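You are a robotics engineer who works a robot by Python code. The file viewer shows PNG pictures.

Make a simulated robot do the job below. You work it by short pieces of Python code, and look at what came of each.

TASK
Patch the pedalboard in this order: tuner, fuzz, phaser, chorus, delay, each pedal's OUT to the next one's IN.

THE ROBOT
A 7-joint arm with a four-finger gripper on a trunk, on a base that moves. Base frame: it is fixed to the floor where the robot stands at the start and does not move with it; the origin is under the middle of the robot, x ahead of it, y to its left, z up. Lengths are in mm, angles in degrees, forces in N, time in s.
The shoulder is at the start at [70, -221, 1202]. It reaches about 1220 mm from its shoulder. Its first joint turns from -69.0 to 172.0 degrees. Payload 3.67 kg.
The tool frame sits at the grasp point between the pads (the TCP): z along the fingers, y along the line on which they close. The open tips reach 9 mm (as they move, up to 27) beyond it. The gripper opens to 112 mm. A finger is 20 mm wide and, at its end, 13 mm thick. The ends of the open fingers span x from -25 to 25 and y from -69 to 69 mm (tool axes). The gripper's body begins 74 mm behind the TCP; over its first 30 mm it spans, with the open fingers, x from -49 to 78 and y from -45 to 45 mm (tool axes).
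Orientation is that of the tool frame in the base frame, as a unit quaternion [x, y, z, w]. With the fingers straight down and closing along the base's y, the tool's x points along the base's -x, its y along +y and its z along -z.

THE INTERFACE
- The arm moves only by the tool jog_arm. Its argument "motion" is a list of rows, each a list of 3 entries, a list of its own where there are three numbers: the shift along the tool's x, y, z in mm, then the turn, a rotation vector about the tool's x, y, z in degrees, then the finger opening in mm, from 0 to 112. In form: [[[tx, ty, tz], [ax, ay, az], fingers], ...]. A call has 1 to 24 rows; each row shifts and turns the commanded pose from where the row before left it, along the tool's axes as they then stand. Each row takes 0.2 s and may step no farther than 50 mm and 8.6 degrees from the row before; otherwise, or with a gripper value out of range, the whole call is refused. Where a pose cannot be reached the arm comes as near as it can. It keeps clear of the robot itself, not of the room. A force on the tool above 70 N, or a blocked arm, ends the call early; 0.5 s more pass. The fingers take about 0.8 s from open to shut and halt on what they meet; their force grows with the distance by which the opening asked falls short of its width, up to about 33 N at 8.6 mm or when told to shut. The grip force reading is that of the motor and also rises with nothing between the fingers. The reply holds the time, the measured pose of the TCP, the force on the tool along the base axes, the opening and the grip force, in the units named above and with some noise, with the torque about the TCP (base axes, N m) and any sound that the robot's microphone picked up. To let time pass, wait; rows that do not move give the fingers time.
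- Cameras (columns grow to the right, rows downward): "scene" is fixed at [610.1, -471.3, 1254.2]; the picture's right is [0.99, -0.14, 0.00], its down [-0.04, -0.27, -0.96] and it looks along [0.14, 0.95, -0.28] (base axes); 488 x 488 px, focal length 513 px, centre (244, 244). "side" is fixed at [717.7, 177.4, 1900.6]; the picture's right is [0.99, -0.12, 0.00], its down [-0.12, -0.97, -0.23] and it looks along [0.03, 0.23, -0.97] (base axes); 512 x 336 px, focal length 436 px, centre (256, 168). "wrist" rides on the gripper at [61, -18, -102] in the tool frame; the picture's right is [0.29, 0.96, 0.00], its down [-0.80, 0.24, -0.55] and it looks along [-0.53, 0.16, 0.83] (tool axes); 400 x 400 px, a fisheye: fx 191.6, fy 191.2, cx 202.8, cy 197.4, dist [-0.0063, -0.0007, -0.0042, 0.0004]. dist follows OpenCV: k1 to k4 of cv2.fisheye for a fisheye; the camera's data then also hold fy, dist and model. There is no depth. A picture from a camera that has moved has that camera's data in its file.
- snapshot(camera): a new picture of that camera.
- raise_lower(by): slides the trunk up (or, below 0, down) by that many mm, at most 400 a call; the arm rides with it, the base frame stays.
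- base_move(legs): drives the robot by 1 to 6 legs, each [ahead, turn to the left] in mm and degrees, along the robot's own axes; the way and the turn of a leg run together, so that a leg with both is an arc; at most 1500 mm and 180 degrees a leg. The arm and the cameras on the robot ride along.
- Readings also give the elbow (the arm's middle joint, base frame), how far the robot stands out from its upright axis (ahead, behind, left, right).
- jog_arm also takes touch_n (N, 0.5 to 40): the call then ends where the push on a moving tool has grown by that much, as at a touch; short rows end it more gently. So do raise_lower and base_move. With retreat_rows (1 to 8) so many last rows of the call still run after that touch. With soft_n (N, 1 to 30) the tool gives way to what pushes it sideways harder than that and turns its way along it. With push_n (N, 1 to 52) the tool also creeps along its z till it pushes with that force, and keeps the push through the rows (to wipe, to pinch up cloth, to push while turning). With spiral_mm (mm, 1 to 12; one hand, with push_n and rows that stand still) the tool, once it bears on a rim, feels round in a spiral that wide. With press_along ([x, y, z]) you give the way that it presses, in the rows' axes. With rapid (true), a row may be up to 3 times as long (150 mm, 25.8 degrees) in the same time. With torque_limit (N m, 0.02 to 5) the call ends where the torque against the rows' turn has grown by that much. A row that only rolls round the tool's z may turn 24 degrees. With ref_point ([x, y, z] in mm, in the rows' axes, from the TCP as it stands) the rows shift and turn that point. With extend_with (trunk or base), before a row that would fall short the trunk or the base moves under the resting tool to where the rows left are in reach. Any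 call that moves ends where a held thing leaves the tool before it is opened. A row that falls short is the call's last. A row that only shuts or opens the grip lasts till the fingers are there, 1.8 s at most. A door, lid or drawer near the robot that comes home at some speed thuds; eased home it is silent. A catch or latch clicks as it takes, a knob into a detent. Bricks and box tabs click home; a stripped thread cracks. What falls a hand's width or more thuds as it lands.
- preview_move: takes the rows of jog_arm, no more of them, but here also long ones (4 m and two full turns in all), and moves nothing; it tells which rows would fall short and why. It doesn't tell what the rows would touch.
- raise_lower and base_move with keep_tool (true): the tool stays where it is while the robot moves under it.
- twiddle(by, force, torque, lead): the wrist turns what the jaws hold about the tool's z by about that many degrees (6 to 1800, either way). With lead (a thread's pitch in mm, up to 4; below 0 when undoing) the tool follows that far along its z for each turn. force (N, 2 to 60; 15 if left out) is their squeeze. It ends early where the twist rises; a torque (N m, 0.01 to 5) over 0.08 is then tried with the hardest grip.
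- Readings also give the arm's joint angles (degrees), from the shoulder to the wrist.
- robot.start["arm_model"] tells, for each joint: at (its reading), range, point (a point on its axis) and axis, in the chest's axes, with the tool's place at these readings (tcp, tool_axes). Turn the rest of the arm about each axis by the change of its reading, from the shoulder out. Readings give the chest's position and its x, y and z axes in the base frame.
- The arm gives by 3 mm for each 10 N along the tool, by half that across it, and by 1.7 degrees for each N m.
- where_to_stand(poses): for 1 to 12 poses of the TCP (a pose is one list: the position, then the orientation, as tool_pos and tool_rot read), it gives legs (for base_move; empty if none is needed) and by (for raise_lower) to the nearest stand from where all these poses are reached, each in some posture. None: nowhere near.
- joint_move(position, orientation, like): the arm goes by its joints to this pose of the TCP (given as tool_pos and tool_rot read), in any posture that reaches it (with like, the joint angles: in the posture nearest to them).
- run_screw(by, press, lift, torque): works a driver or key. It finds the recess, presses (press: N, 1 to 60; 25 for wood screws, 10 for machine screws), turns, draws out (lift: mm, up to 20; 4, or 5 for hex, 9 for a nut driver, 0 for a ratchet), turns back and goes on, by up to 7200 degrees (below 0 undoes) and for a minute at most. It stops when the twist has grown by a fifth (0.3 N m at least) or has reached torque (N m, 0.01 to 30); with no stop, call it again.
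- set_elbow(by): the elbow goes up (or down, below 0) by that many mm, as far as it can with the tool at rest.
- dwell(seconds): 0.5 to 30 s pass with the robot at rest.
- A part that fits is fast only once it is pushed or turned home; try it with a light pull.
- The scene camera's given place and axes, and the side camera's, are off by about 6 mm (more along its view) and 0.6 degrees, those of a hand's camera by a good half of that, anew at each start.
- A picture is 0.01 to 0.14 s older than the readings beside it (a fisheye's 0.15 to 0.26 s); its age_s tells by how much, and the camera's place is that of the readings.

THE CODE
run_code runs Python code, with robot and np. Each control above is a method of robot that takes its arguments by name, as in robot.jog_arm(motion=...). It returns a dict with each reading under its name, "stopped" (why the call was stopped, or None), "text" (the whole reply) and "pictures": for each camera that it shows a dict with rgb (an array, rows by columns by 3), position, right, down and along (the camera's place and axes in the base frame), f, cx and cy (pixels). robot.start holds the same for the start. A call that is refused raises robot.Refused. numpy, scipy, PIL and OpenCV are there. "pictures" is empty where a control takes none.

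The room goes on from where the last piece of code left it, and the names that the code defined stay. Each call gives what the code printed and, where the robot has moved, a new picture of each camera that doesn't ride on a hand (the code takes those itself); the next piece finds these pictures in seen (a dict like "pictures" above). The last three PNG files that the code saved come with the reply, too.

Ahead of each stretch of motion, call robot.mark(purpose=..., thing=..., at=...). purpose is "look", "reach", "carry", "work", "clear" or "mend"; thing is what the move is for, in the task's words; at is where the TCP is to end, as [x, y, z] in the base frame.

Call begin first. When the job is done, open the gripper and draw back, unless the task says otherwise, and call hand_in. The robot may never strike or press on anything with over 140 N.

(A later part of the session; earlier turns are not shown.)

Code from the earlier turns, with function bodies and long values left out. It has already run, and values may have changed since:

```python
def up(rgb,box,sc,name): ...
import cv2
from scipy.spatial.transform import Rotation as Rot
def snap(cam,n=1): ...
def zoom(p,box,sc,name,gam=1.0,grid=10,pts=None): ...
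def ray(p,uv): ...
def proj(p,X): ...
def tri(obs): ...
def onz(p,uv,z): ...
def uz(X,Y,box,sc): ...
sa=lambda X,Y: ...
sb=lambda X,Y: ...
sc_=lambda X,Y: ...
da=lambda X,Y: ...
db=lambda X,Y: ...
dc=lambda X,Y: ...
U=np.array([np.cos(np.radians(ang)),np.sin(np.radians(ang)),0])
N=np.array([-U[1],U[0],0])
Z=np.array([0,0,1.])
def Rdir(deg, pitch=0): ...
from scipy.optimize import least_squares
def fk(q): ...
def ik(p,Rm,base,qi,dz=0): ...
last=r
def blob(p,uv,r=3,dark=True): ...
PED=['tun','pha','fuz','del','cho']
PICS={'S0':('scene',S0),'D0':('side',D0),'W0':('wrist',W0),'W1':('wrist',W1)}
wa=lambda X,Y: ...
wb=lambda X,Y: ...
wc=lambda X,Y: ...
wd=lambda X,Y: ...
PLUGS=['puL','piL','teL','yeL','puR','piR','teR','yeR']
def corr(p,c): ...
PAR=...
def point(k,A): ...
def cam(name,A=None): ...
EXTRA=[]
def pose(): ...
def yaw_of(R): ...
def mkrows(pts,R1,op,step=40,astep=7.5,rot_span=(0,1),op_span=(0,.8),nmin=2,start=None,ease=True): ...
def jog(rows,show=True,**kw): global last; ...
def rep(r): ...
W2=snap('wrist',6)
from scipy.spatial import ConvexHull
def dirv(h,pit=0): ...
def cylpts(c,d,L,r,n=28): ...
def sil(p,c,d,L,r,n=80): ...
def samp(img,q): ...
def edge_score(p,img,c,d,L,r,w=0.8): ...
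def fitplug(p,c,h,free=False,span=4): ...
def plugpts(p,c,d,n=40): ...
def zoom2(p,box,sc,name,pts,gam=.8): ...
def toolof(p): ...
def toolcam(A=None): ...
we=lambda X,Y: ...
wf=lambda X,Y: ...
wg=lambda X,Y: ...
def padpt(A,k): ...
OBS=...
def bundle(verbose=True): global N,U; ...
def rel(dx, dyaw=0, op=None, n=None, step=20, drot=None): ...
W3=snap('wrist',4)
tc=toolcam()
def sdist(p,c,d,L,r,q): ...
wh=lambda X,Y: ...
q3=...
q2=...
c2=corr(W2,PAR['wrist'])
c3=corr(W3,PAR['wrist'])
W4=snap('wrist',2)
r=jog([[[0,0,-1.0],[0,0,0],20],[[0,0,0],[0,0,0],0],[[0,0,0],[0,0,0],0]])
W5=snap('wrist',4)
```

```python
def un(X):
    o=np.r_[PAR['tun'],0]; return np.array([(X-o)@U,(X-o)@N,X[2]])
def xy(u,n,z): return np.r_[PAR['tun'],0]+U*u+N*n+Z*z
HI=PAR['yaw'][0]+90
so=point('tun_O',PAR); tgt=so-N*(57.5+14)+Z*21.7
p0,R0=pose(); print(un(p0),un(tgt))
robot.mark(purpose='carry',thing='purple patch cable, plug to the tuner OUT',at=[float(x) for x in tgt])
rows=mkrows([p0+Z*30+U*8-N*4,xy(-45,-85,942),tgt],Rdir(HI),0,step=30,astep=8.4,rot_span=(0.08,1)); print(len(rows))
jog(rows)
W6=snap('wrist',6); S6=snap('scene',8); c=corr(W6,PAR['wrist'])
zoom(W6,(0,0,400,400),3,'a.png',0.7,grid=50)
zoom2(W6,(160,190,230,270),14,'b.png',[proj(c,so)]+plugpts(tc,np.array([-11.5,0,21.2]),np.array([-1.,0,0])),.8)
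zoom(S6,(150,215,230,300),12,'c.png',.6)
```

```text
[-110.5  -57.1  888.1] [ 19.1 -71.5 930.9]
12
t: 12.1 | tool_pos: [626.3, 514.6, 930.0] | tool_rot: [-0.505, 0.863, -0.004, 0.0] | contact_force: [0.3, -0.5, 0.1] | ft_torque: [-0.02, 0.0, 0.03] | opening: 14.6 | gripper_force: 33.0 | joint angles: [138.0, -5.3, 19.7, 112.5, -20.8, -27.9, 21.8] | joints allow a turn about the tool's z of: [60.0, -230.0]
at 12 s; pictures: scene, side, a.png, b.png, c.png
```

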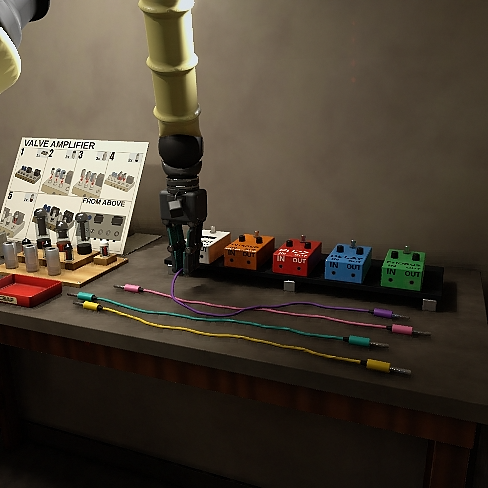

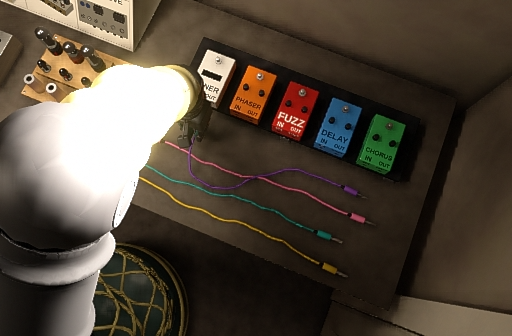

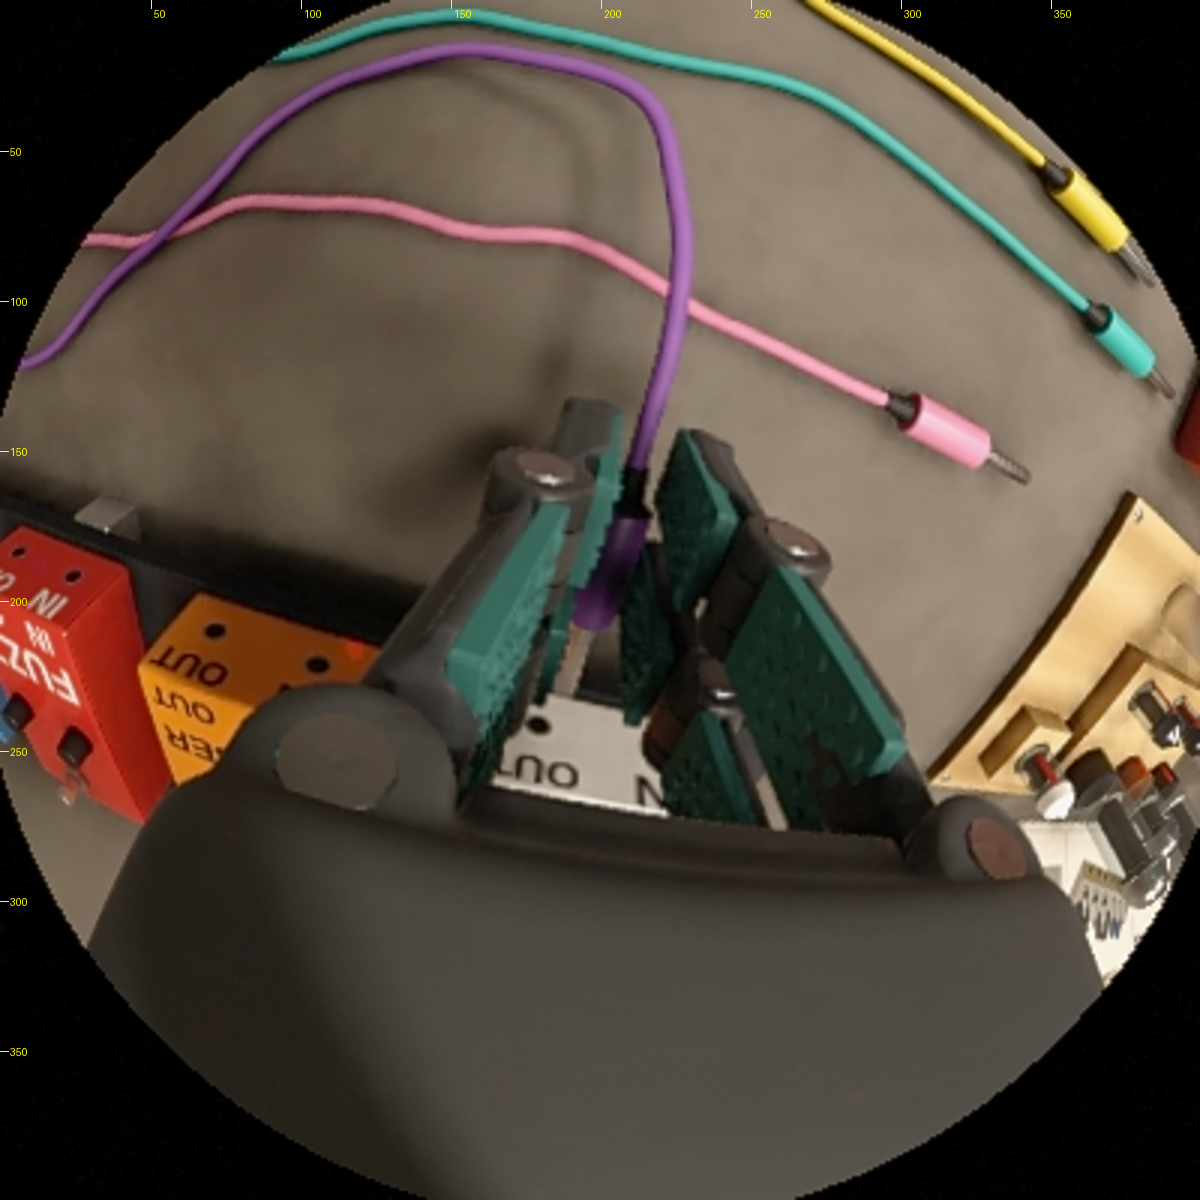

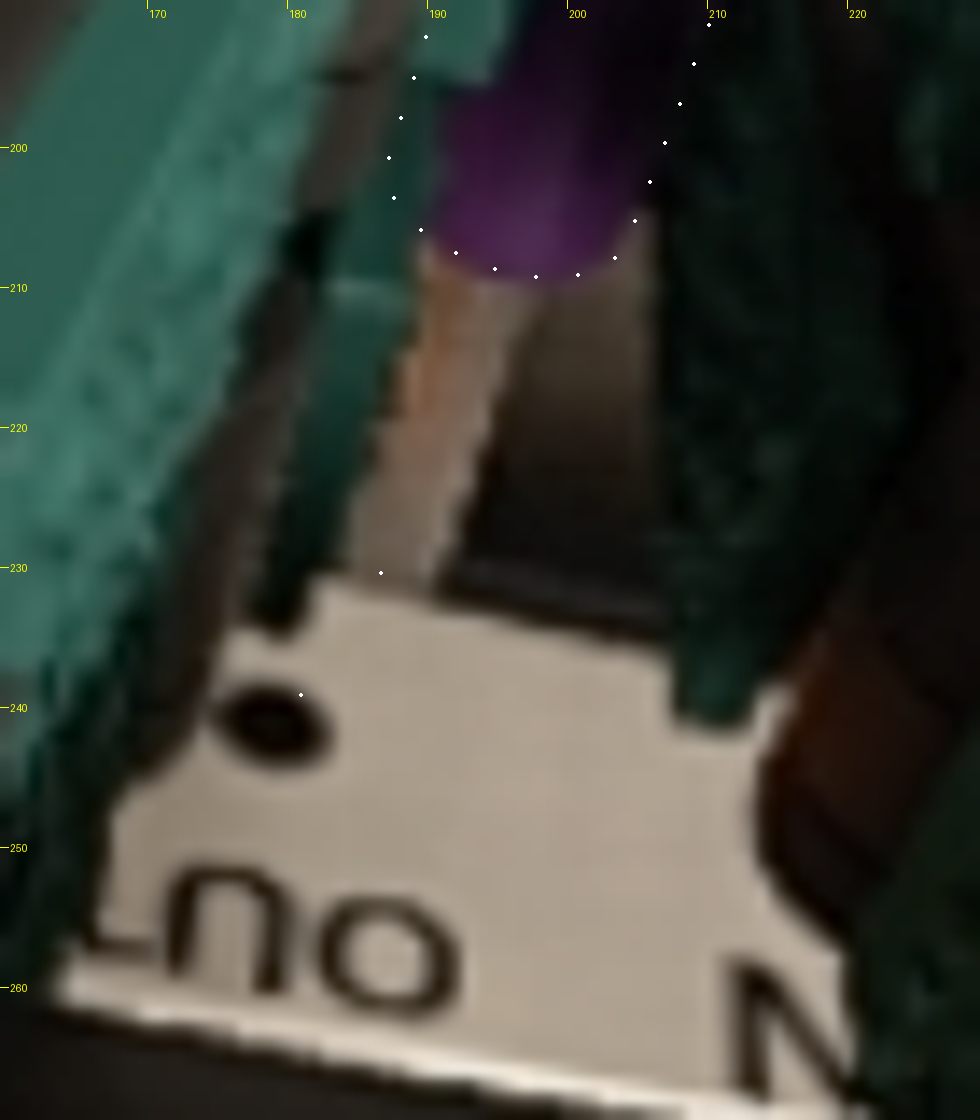

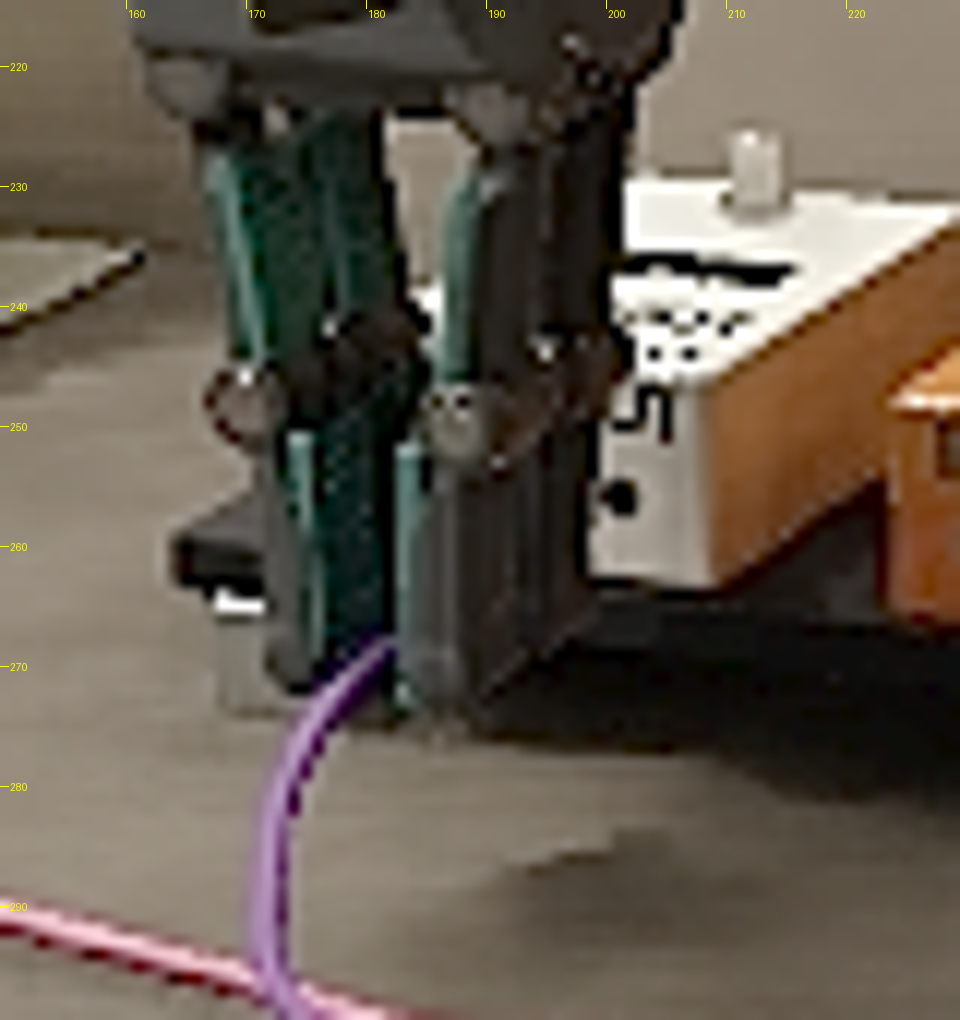

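```python
PICS['W6']=('wrist',W6)
w3=lambda X,Y:(X/3-.5,Y/3-.5)
def blob2(p,uv,r=6,fr=.55):
    g=p['rgb'].astype(float).max(2); u,v=int(round(uv[0])),int(round(uv[1])); sub=g[v-r:v+r+1,u-r:u+r+1]
    big=cv2.resize(sub,None,fx=8,fy=8,interpolation=cv2.INTER_CUBIC); bg=np.percentile(sub,70); lo=sub[r-1:r+2,r-1:r+2].min()
    n,lab=cv2.connectedComponents((big<lo+(bg-lo)*.45).astype(np.uint8)); L=lab[8*r+4,8*r+4]; yy,xx=np.nonzero(lab==L)
    if L==0 or xx.min()==0 or yy.min()==0 or xx.max()==big.shape[1]-1 or yy.max()==big.shape[0]-1: print('blob touches border',uv)
    return (float((xx.mean()+.5)/8-.5+u-r),float((yy.mean()+.5)/8-.5+v-r))
for k,q in dict(tun_O=(538,725),pha_I=(318,665),pha_O=(215,631),fuz_I=(73,576),fuz_O=(19,552)).items():
    b=blob2(W6,w3(*q),r=6 if k[:3]!='fuz' else 4); print(k,b,w3(*q)); OBS.append(('W6',k,b,.3))
OBS+=[('W6','piL',w3(951,432),.7),('W6','teL',w3(1127,345),.7),('W6','yeL',w3(1090,210),.8),('W6','wood',w3(1133,492),.8),('W6','wood2',w3(928,777),1.)]
EXTRA.append(lambda A,C:(A['zp']-867.3)/1.0)
bundle()
def intool(name,X):
    # a world point in the tool frame of that picture
    c=cam(name); B=np.stack([c['right'],c['down'],c['along']],1); t=toolcam(); Bt=np.stack([t['right'],t['down'],t['along']],1)
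    return t['position']+Bt@(B.T@(X-c['position']))
tc=toolcam()
so=point('tun_O',PAR); a=intool('W6',so); print('socket in tool',a,'axis',(intool('W6',so+N*100)-a),'up',intool('W6',so+Z*100)-a)
for z in (19,20,21,22): print(z,onz(tc,wh(226,762),z),onz(tc,wh(226,762),z))
```

```text
blob touches border (178.83333333333334, 241.16666666666666)
tun_O (177.1863051728985, 240.25121239808828) (178.83333333333334, 241.16666666666666)
pha_I (105.44927705223881, 221.2764109141791) (105.5, 221.16666666666666)
pha_O (71.29617672663959, 209.93532356355195) (71.16666666666667, 209.83333333333334)
fuz_I (23.939281472684087, 191.5899643705463) (23.833333333333332, 191.5)
fuz_O (5.7768155258764615, 183.53265859766276) (5.833333333333333, 183.5)
scene [ 0.95  2.03 -7.81 -0.69 -0.35 -0.01] +- [3.05 2.2  2.47 0.13 0.16 0.08]
side [ 1.59  1.87 -0.94 -0.11  0.37 -0.  ] +- [3.66 4.01 2.59 0.22 0.19 0.16]
wrist [-1.63  1.75  5.62 -0.09 -0.13 -0.2 ] +- [0.41 0.58 1.   0.18 0.16 0.13]
yaw [-29.15] +- [0.25]
dim [ 73.53 120.19 935.07 910.6   19.2 ] +- [0.44 0.67 1.03 0.97 0.11]
zp [867.38] +- [0.86]
wood [406.26 554.91 866.92] +- [1.17 1.31 1.63]
tun [644.66 584.52] +- [0.69 0.85]
pha [739.12 532.62] +- [0.81 0.91]
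fuz [833.98 479.48] +- [1.01 1.08]
del [928.58 426.98] +- [1.24 1.33]
cho [1023.15  374.16] +- [1.52 1.52]
puL [510.41 593.5 ] +- [0.74 0.92]
piL [515.6  520.02] +- [0.69 0.82]
teL [428.32 488.82] +- [0.76 0.91]
yeL [446.63 439.57] +- [0.74 0.88]
puR [973.04 334.67] +- [1.51 1.46]
piR [980.09 264.36] +- [1.6  1.43]
teR [894.05 234.44] +- [1.43 1.26]
yeR [895.03 157.18] +- [1.54 1.28]
eW0 [ 0.26  0.13  0.4   0.04 -0.11  0.06] +- [0.69 0.67 0.69 0.15 0.15 0.13]
eW1 [ 0.29  0.26 -0.43  0.07  0.06  0.1 ] +- [0.65 0.64 0.61 0.14 0.14 0.15]
pad [24.75  5.33 56.79  8.54 16.45 26.81] +- [0.29 0.21 0.5  0.79 0.25 0.92]
wood2 [492.37 711.89 867.15] +- [1.27 2.03 2.2 ]
eW2 [-0.12  0.18 -0.33 -0.   -0.42  1.23] +- [0.63 0.6  0.6  0.17 0.22 0.27]
eW6 [-0.03 -0.86  0.26 -0.06  0.8  -0.79] +- [0.61 0.65 0.57 0.17 0.19 0.17]
res W1 tun_O [-0.   0.9]
rms 0.8084649952994034
socket in tool [-71.   -5.1  19.9] axis [-100.    -1.9   -0.4] up [   0.4   -0.2 -100. ]
19 [-56.2   0.4  19. ] [-56.2   0.4  19. ]
20 [-57.2   0.6  20. ] [-57.2   0.6  20. ]
21 [-58.2   0.7  21. ] [-58.2   0.7  21. ]
22 [-59.1   0.9  22. ] [-59.1   0.9  22. ]
at 12 s; pictures: none, as the robot has not moved
```

```python
wi=lambda X,Y:uz(X,Y,(160,190),14)
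OBS[:]=[o for o in OBS if not(o[0]=='W6' and o[1]=='tun_O')]+[('W6','tun_O',wi(274,725),.3)]
def truetool(name,A=None):
    A=A or PAR; tp,tR=TOOLS[name]; e=A.get('e'+name,np.zeros(6))
    return tp+tR.apply(e[:3]),tR*Rot.from_rotvec(e[3:],degrees=True)
TOOLS={}
def cam(name,A=None):
    A=A or PAR; kind,p=PICS[name]
    if kind!='wrist': return corr(p,A[kind])
    if name not in TOOLS: TOOLS[name]=toolof(p)
    tp,tR=truetool(name,A); t=toolcam(A); M=tR.as_matrix(); q=dict(p); q['position']=tp+M@t['position']
    for k in('right','down','along'): q[k]=M@t[k]
    return q
def bundle(verbose=True):
    global U,N,tc
    for nm,(kind,p) in PICS.items():
        if kind=='wrist' and 'e'+nm not in PAR: PAR['e'+nm]=np.zeros(6)
    keys=list(PAR); sz=np.cumsum([0]+[len(PAR[k]) for k in keys])
    un=lambda x:{k:x[sz[i]:sz[i+1]] for i,k in enumerate(keys)}
    def f(x):
        A=un(x); C={nm:cam(nm,A) for nm in PICS}; r=[]; PP={k:point(k,A) for k in {o[1] for o in OBS}}
        for nm,k,uv,sg in OBS: r.append((proj(C[nm],PP[k])-uv)/sg)
        r+= [A['scene']/[5,5,8,.5,.5,.5],A['side']/[5,5,8,.5,.5,.5],A['wrist']/[3,3,4,.4,.4,.4]]
        for k in keys:
            if k[0]=='e' and k[1:] in PICS: r.append(A[k]/[1,1,.8,.25,.25,1.2])
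        for k in PED: r.append(A[k+'y']/0.3)
        for g in EXTRA: r.append(np.atleast_1d(g(A,C)))
        return np.concatenate(r)
    res=least_squares(f,np.concatenate([PAR[k] for k in keys]),loss='soft_l1',f_scale=2,max_nfev=15)
    PAR.update({k:v.copy() for k,v in un(res.x).items()}); sd=un(np.sqrt(np.diag(np.linalg.pinv(res.jac.T@res.jac))))
    a=np.radians(PAR['yaw'][0]); U=np.array([np.cos(a),np.sin(a),0]); N=np.array([-U[1],U[0],0]); tc=toolcam()
    if verbose:
        with np.printoptions(precision=2):
            for k in keys:
                if k[3:]!='y': print(k,PAR[k],'+-',sd[k])
        for i,(nm,k,uv,sg) in enumerate(OBS):
            e=res.fun[2*i:2*i+2]
            if np.abs(e).max()>2.5: print('res',nm,k,e*sg)
    print('rms',np.sqrt(np.mean(res.fun**2)))
bundle()
so=point('tun_O',PAR); a=intool('W6',so); print('socket in tool',a,'axis',(intool('W6',so+N*100)-a),'up',intool('W6',so+Z*100)-a)
for z in (19,20,21,22): print(z,onz(tc,wh(226,762),z))
zoom2(W6,(160,190,230,270),14,'b.png',[proj(cam('W6'),so)]+[proj(tc,[x,0,20.5]) for x in np.arange(-27,-75,-3.)],.6)
```

```text
scene [-0.59  3.25 -6.87 -0.62 -0.28 -0.01] +- [3.35 2.21 2.61 0.13 0.18 0.09]
side [ 1.64  2.57  0.6  -0.1   0.34  0.07] +- [3.65 4.06 2.73 0.22 0.19 0.19]
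wrist [-2.11  2.06  5.74  0.06  0.07 -0.23] +- [0.45 0.61 1.07 0.19 0.18 0.14]
yaw [-29.18] +- [0.27]
dim [ 73.41 120.05 935.44 911.02  19.04] +- [0.44 0.67 1.04 0.98 0.11]
zp [867.47] +- [0.87]
wood [406.47 554.6  866.87] +- [1.24 1.37 1.68]
tun [644.54 583.77] +- [0.77 0.91]
pha [738.95 531.24] +- [0.89 1.02]
fuz [833.3  478.57] +- [1.08 1.25]
del [927.74 425.91] +- [1.34 1.53]
cho [1022.05  373.07] +- [1.65 1.77]
puL [510.62 593.2 ] +- [0.81 0.9 ]
piL [515.64 519.63] +- [0.75 0.82]
teL [428.43 488.57] +- [0.83 0.95]
yeL [446.55 439.44] +- [0.82 0.91]
puR [972.13 334.07] +- [1.64 1.65]
piR [979.07 263.85] +- [1.75 1.63]
teR [893.16 234.06] +- [1.58 1.41]
yeR [894.03 156.9 ] +- [1.72 1.43]
eW0 [-0.28  0.47  0.31  0.19 -0.07  0.29] +- [0.97 0.95 0.75 0.17 0.19 0.21]
eW1 [-0.05  0.23 -0.49  0.04  0.04  0.32] +- [0.83 0.81 0.67 0.19 0.19 0.27]
pad [24.69  5.32 56.78  8.51 16.48 26.95] +- [0.29 0.22 0.53 0.8  0.26 0.94]
wood2 [493.01 711.96 866.75] +- [1.37 2.05 2.26]
eW2 [-0.14 -0.44 -0.61 -0.05  0.13  1.8 ] +- [0.74 0.82 0.63 0.21 0.25 0.31]
eW6 [ 0.98 -0.2   0.88 -0.25  0.04 -1.02] +- [0.77 0.69 0.62 0.18 0.22 0.28]
res W1 tun_O [0.1 0.9]
rms 0.5957265496640807
socket in tool [-70.3  -3.6  19.2] axis [-100.    -1.8   -0.4] up [   0.4   -0.1 -100. ]
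19 [-56.    0.5  19. ]
20 [-57.    0.6  20. ]
21 [-57.9   0.8  21. ]
22 [-58.9   1.   22. ]
at 12 s; pictures: b.png
```

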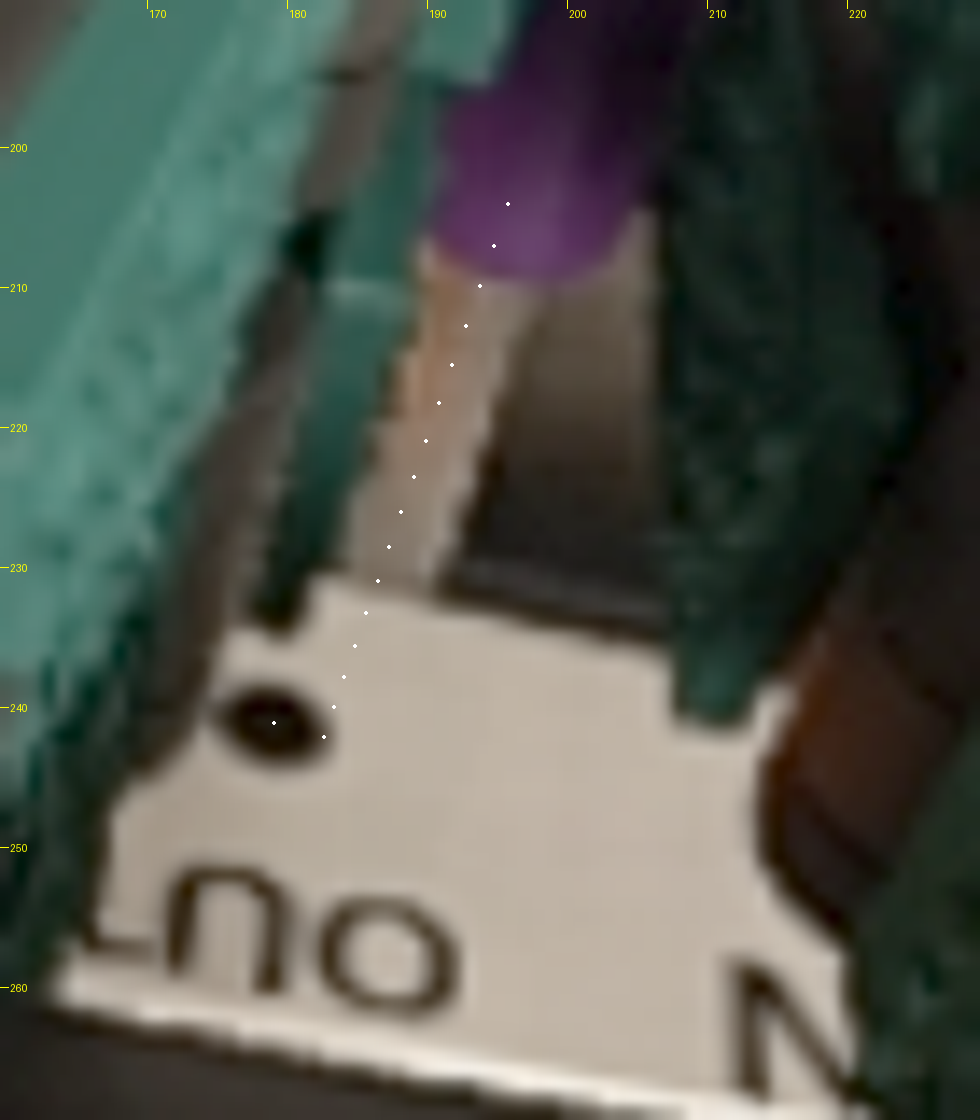

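```python
robot.mark(purpose='carry',thing='purple patch cable, plug to the tuner OUT',at=[float(x) for x in so-N*60.3+Z*20.5])
jog(rel([-10,-3.2,-1.2],drot=[0,0,1.0],n=3))
W7=snap('wrist',6)
zoom2(W7,(160,190,230,270),14,'b.png',[proj(tc,[x,0.5,20.5]) for x in (-57.3,-60.3)],.6)
zoom(W7,(0,0,400,400),3,'a.png',0.7,grid=50)
```

```text
t: 13.1 | tool_pos: [634.4, 519.9, 931.3] | tool_rot: [-0.5, 0.866, -0.002, -0.002] | contact_force: [0.1, 0.8, 0.2] | ft_torque: [0.01, -0.01, 0.03] | opening: 14.6 | gripper_force: 32.7 | joint angles: [137.4, -4.9, 19.5, 111.3, -20.6, -28.7, 21.5] | joints allow a turn about the tool's z of: [60.0, -230.0]
at 13 s; pictures: scene, side, b.png, a.png
```

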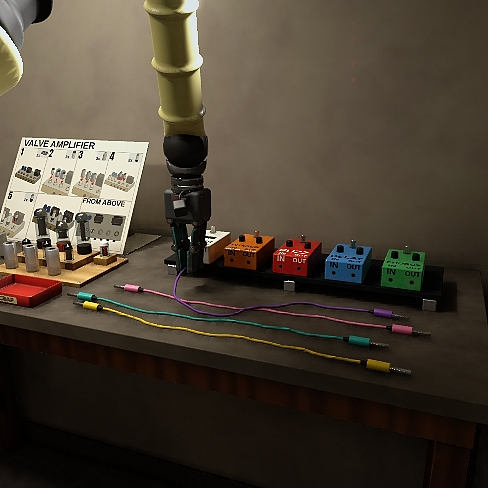

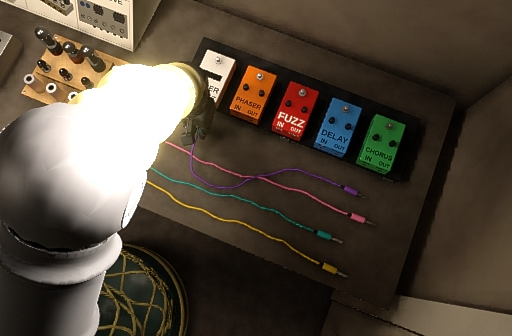

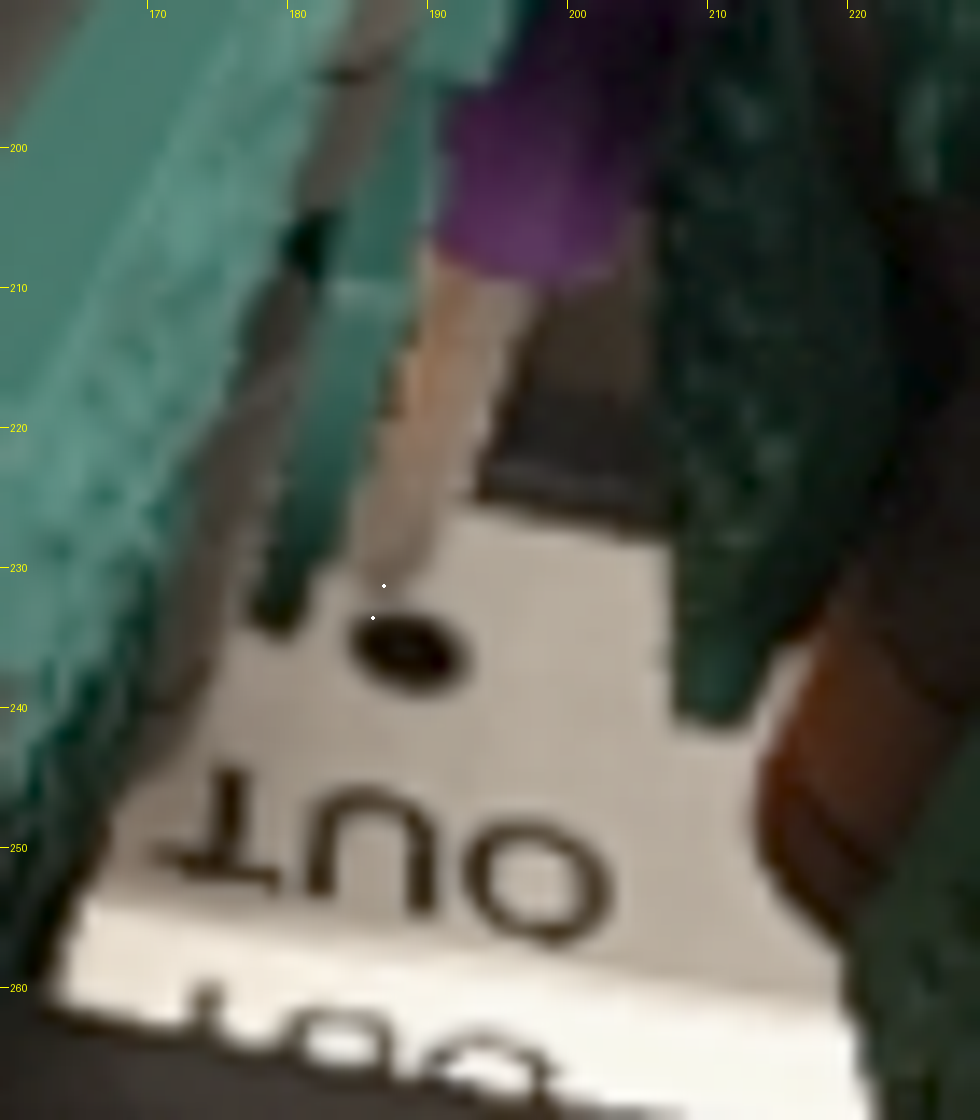

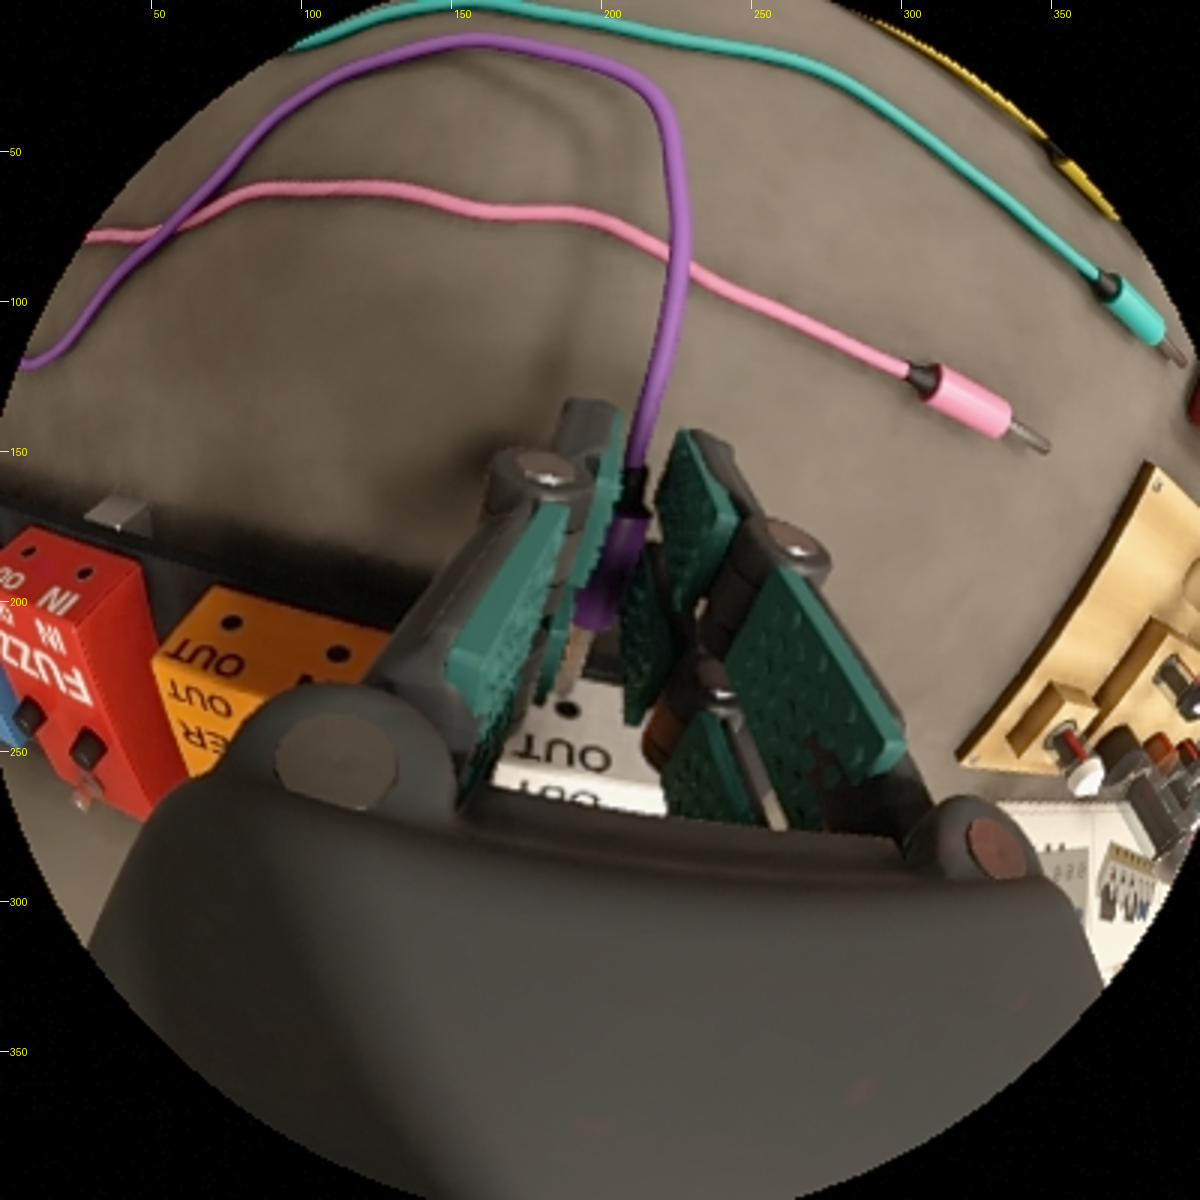

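```python
PICS['W7']=('wrist',W7)
OBS.append(('W7','tun_O',wi(410,651),.3))
for k,q in dict(pha_I=(339,653),pha_O=(231,622),fuz_I=(85,572),fuz_O=(28,552)).items():
    b=blob2(W7,w3(*q),r=6 if k[:3]!='fuz' else 4); OBS.append(('W7',k,b,.3))
OBS+=[('W7','piL',w3(970,406),.7),('W7','teL',w3(1138,312),.7),('W7','wood',w3(1149,462),.8),('W7','wood2',w3(957,757),1.)]
bundle()
so=point('tun_O',PAR)
for nm in ['W6','W7']:
    a=intool(nm,so); print('socket in tool',a,'axis',(intool(nm,so+N*100)-a),'up',intool(nm,so+Z*100)-a, truetool(nm)[0],TOOLS[nm][0])
print(onz(tc,wi(385,590),20.5),onz(tc,wi(402,530),20.5),onz(tc,wi(478,290),20.5))
```

```text
scene [-0.31  2.97 -6.74 -0.64 -0.3  -0.02] +- [3.3  2.2  2.55 0.12 0.18 0.09]
side [ 1.57  2.53  0.61 -0.1   0.34  0.05] +- [3.64 4.05 2.64 0.22 0.19 0.19]
wrist [-2.05  1.94  5.77  0.02  0.04 -0.24] +- [0.41 0.59 1.02 0.18 0.16 0.14]
yaw [-29.15] +- [0.27]
dim [ 73.42 120.09 935.4  910.99  19.02] +- [0.44 0.66 1.02 0.96 0.1 ]
zp [867.51] +- [0.86]
wood [406.36 554.6  865.82] +- [1.24 1.27 1.64]
tun [644.45 583.88] +- [0.65 0.83]
pha [738.91 531.31] +- [0.76 0.92]
fuz [833.22 478.67] +- [0.96 1.15]
del [927.71 426.1 ] +- [1.22 1.46]
cho [1022.05  373.3 ] +- [1.52 1.69]
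puL [510.53 593.22] +- [0.73 0.85]
piL [515.55 519.82] +- [0.66 0.76]
teL [428.34 488.5 ] +- [0.76 0.9 ]
yeL [446.54 439.45] +- [0.76 0.88]
puR [972.12 334.25] +- [1.52 1.58]
piR [979.09 264.04] +- [1.63 1.56]
teR [893.19 234.22] +- [1.48 1.35]
yeR [894.09 157.07] +- [1.62 1.38]
eW0 [-0.26  0.52  0.3   0.17 -0.03  0.27] +- [0.96 0.95 0.75 0.16 0.18 0.21]
eW1 [ 0.04  0.29 -0.5   0.02  0.08  0.27] +- [0.82 0.8  0.65 0.19 0.19 0.27]
pad [24.7   5.32 56.77  8.55 16.47 26.95] +- [0.29 0.21 0.52 0.79 0.25 0.93]
wood2 [492.48 712.47 865.57] +- [1.31 2.   2.18]
eW2 [-0.21 -0.48 -0.59 -0.08  0.15  1.77] +- [0.68 0.78 0.6  0.21 0.25 0.3 ]
eW6 [ 0.98 -0.11  0.9  -0.25  0.06 -1.04] +- [0.65 0.59 0.53 0.17 0.21 0.27]
eW7 [-0.01 -0.29  0.02  0.08 -0.13  0.29] +- [0.64 0.59 0.52 0.16 0.23 0.27]
res W1 tun_O [0.1 0.9]
rms 0.6005749025870784
socket in tool [-70.4  -3.5  19.2] axis [-100.    -1.8   -0.5] up [   0.5   -0.1 -100. ] [624.8 514.3 930.5] [625.2 515.2 931.4]
socket in tool [-61.7   3.3  19.9] axis [-100.     1.7   -0.4] up [   0.4   -0.3 -100. ] [632.9 519.7 931.1] [632.7 519.8 931.1]
[-57.7   0.6  20.5] [-52.4   0.4  20.5] [-33.3  -0.   20.5]
at 13 s; pictures: none, as the robot has not moved
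```

```python
robot.mark(purpose='work',thing='purple patch cable, plug into the tuner OUT',at=[float(x) for x in so-N*27+Z*20.5])
rows=[[[-0.8,2.5,-0.5],[0,0,0],0],[[-1.5,0,0],[0,0,0],0]]+[[[-2,0.03,0],[0,0,0],0]]*4+[[[-3,0.05,0],[0,0,0],0]]*8
r=jog(rows,touch_n=7)
def stat():
    p,R=pose(); print('un',un(p),'force in tool',R.inv().apply(last['contact_force']))
stat()
W8=snap('wrist',4)
zoom2(W8,(160,160,240,270),10,'b.png',[],.6)
```

```text
t: 15.5 | tool_pos: [640.5, 538.1, 931.2] | tool_rot: [-0.504, 0.864, 0.0, -0.001] | contact_force: [-3.1, 3.9, 0.8] | ft_torque: [0.12, 0.02, 0.28] | opening: 14.6 | gripper_force: 32.9 | joint angles: [136.4, -4.9, 19.8, 108.7, -20.4, -30.0, 20.8] | joints allow a turn about the tool's z of: [60.0, -230.0] | stopped in row 10: the force on the tool changed by as much as was asked; the commanded pose now lies on the row's line, as far along as the tool got
un [ 18.8 -41.9 931.2] force in tool [-1.9  4.6 -0.8]
at 16 s; pictures: scene, side, b.png
```

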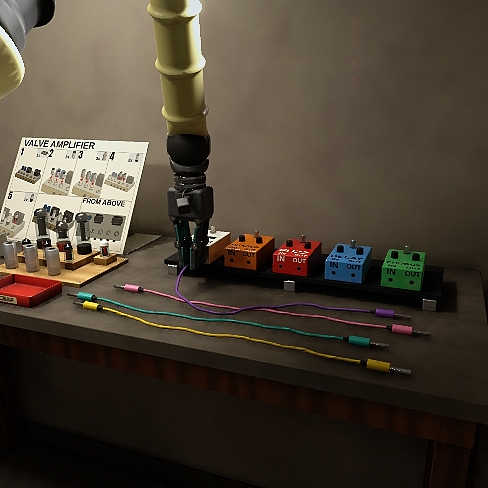

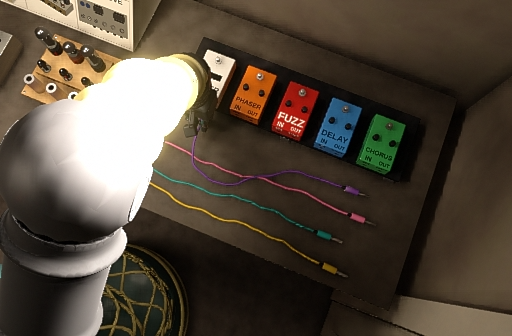

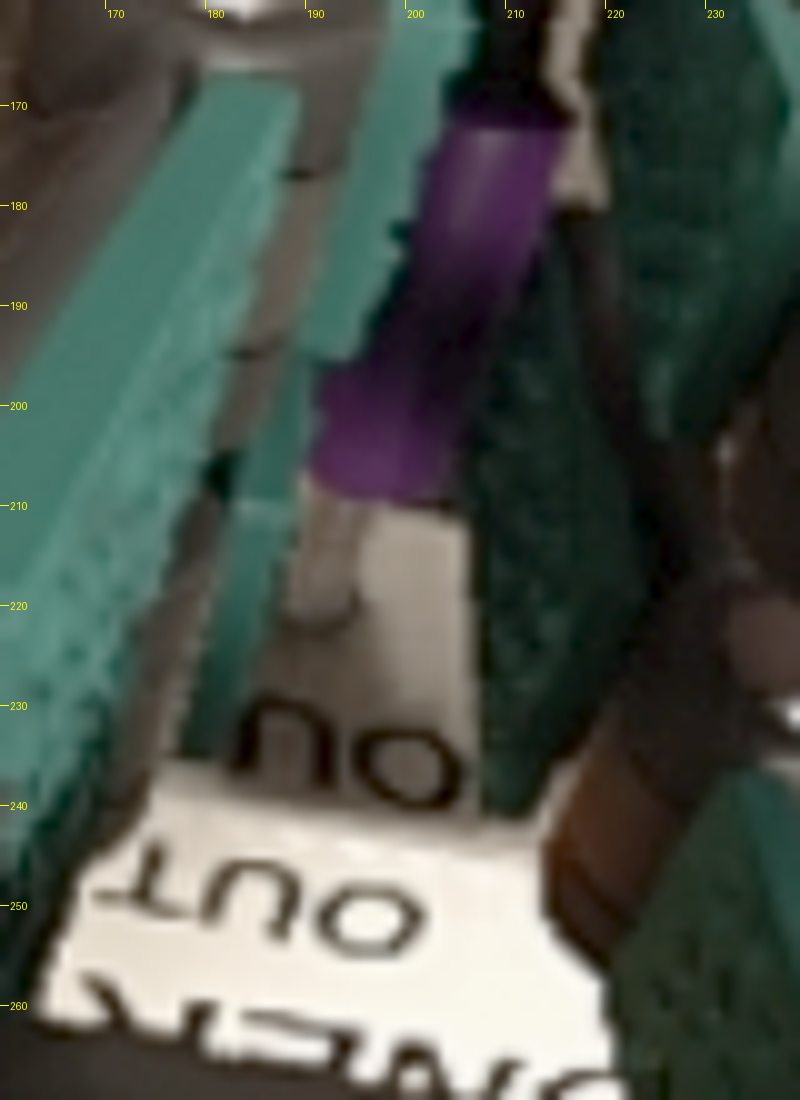

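```python
rows=[[[-1.5,1.0,0],[0,0,0],0]]+[[[-3,0.05,0],[0,0,0],0]]*3+[[[-2,0.0,0],[0,0,0],0]]*4
r=jog(rows,touch_n=22); stat()
W9=snap('wrist',4)
zoom2(W9,(160,160,240,270),10,'b.png',[],.6)
```

```text
t: 17.5 | tool_pos: [646.1, 547.3, 931.9] | tool_rot: [-0.502, 0.865, -0.001, -0.003] | contact_force: [-6.2, -6.9, 1.1] | ft_torque: [-0.02, 0.07, 0.12] | opening: 14.6 | gripper_force: 33.0 | joint angles: [135.4, -5.0, 20.0, 106.5, -20.0, -31.8, 20.5] | joints allow a turn about the tool's z of: [60.0, -230.0]
un [ 19.3 -31.1 931.9] force in tool [ 9.1  2.  -1. ]
at 17 s; pictures: scene, side, b.png
```

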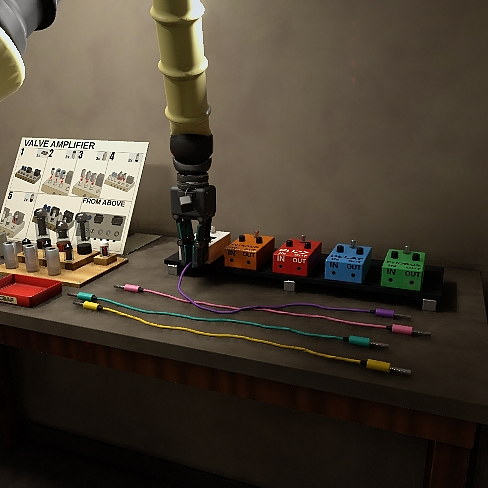

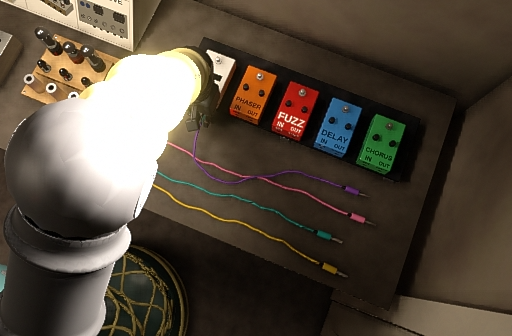

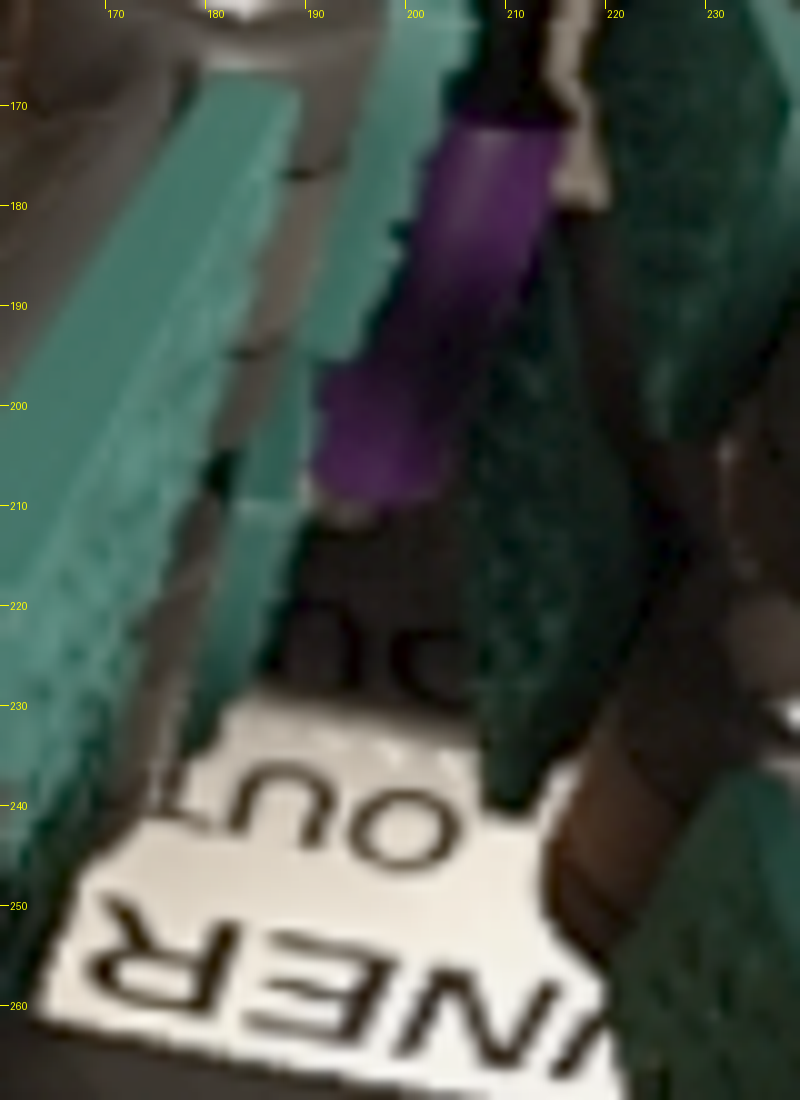

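```python
rows=[[[-2,0.05,0],[0,0,0],0]]*6
r=jog(rows,touch_n=14); stat()
W10=snap('wrist',4)
zoom2(W10,(160,160,240,270),10,'b.png',[],.5)
```

```text
t: 19.3 | tool_pos: [648.1, 551.7, 932.1] | tool_rot: [-0.504, 0.863, -0.003, -0.006] | contact_force: [-5.0, -4.2, 2.1] | ft_torque: [-0.02, 0.03, 0.08] | opening: 14.6 | gripper_force: 33.0 | joint angles: [135.0, -4.8, 20.1, 105.6, -19.9, -32.7, 19.9] | joints allow a turn about the tool's z of: [60.0, -230.0] | heard: snap | stopped in row 6: the force on the tool changed by as much as was asked; the commanded pose now lies on the row's line, as far along as the tool got
un [ 18.9 -26.3 932.1] force in tool [ 6.1  2.3 -2. ]
at 19 s; pictures: scene, side, b.png
```

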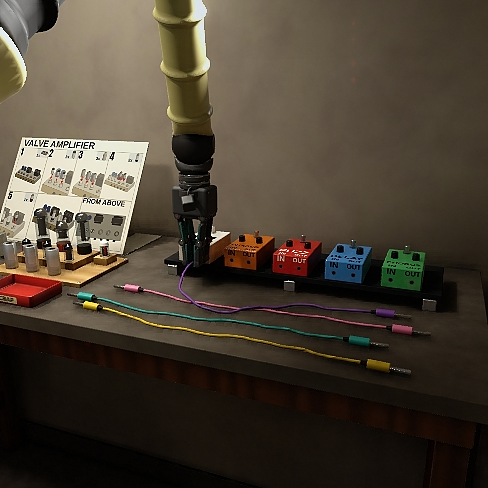

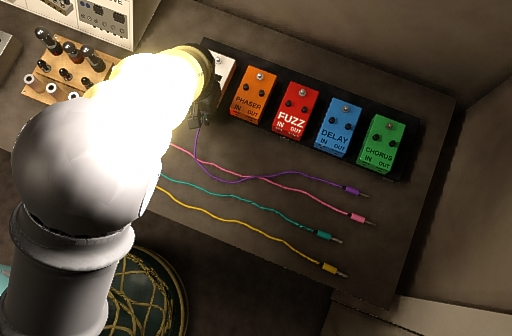

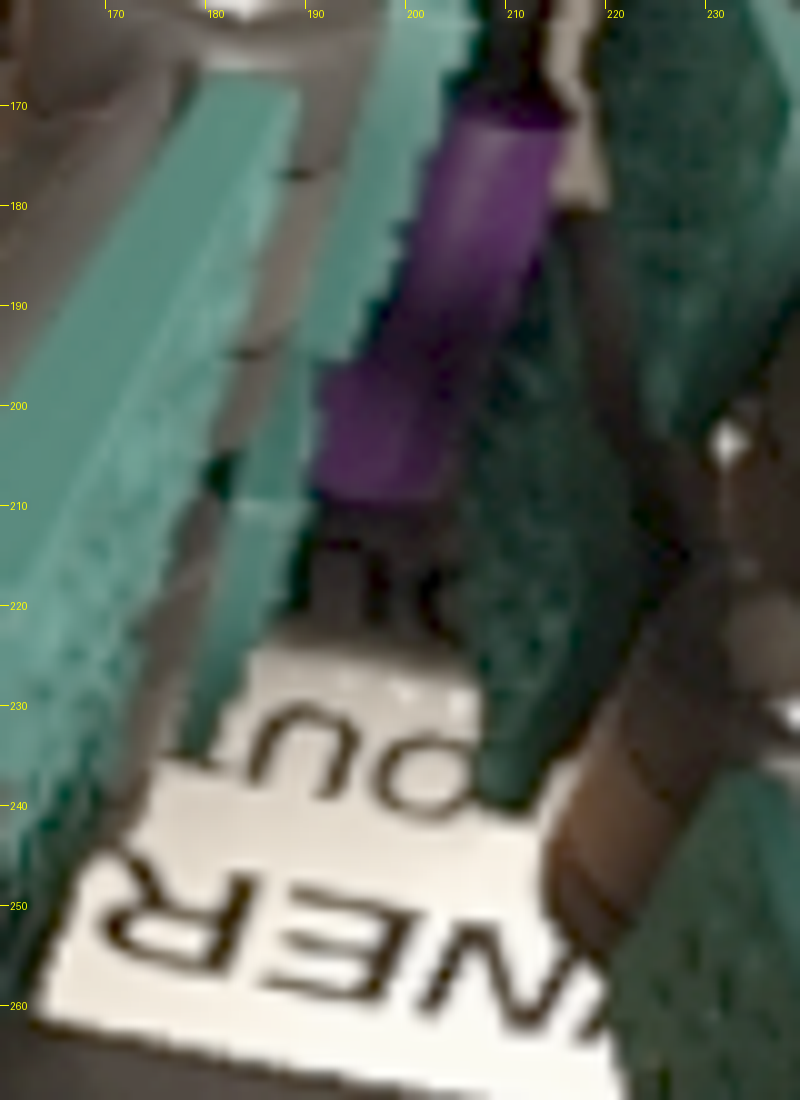

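```python
robot.mark(purpose='work',thing='purple plug in the tuner OUT, light pull',at=[float(x) for x in pose()[0]])
r=jog([[[2.5,0.3,0],[0,0,0],0],[[2.5,0,0],[0,0,0],0],[[0,0,0],[0,0,0],0],[[0,0,0],[0,0,0],0]]); stat()
W11=snap('wrist',4); D11=snap('side',6); S11=snap('scene',6)
zoom2(W11,(160,160,240,270),8,'b.png',[],.5)
cD=cam('D0'); cS=cam('S0')
zoom2(D11,(300,160,390,240),10,'a.png',[proj(cD,point(k,PAR)) for k in PLUGS])
zoom2(S11,(350,290,440,350),10,'c.png',[proj(cS,point(k,PAR)) for k in PLUGS])
```

```text
t: 20.1 | tool_pos: [648.4, 552.1, 930.8] | tool_rot: [-0.502, 0.865, 0.0, 0.001] | contact_force: [2.1, 7.2, 0.5] | mean force: [1.73, 6.93, -1.0] | ft_torque: [0.0, 0.01, 0.08] | opening: 14.6 | gripper_force: 32.8 | joint angles: [135.4, -5.2, 19.8, 106.3, -19.9, -31.4, 20.4] | joints allow a turn about the tool's z of: [60.0, -230.0]
un [ 18.9 -25.8 930.8] force in tool [-7.3  1.7 -0.5]
at 20 s; pictures: scene, side, b.png, a.png, c.png
```

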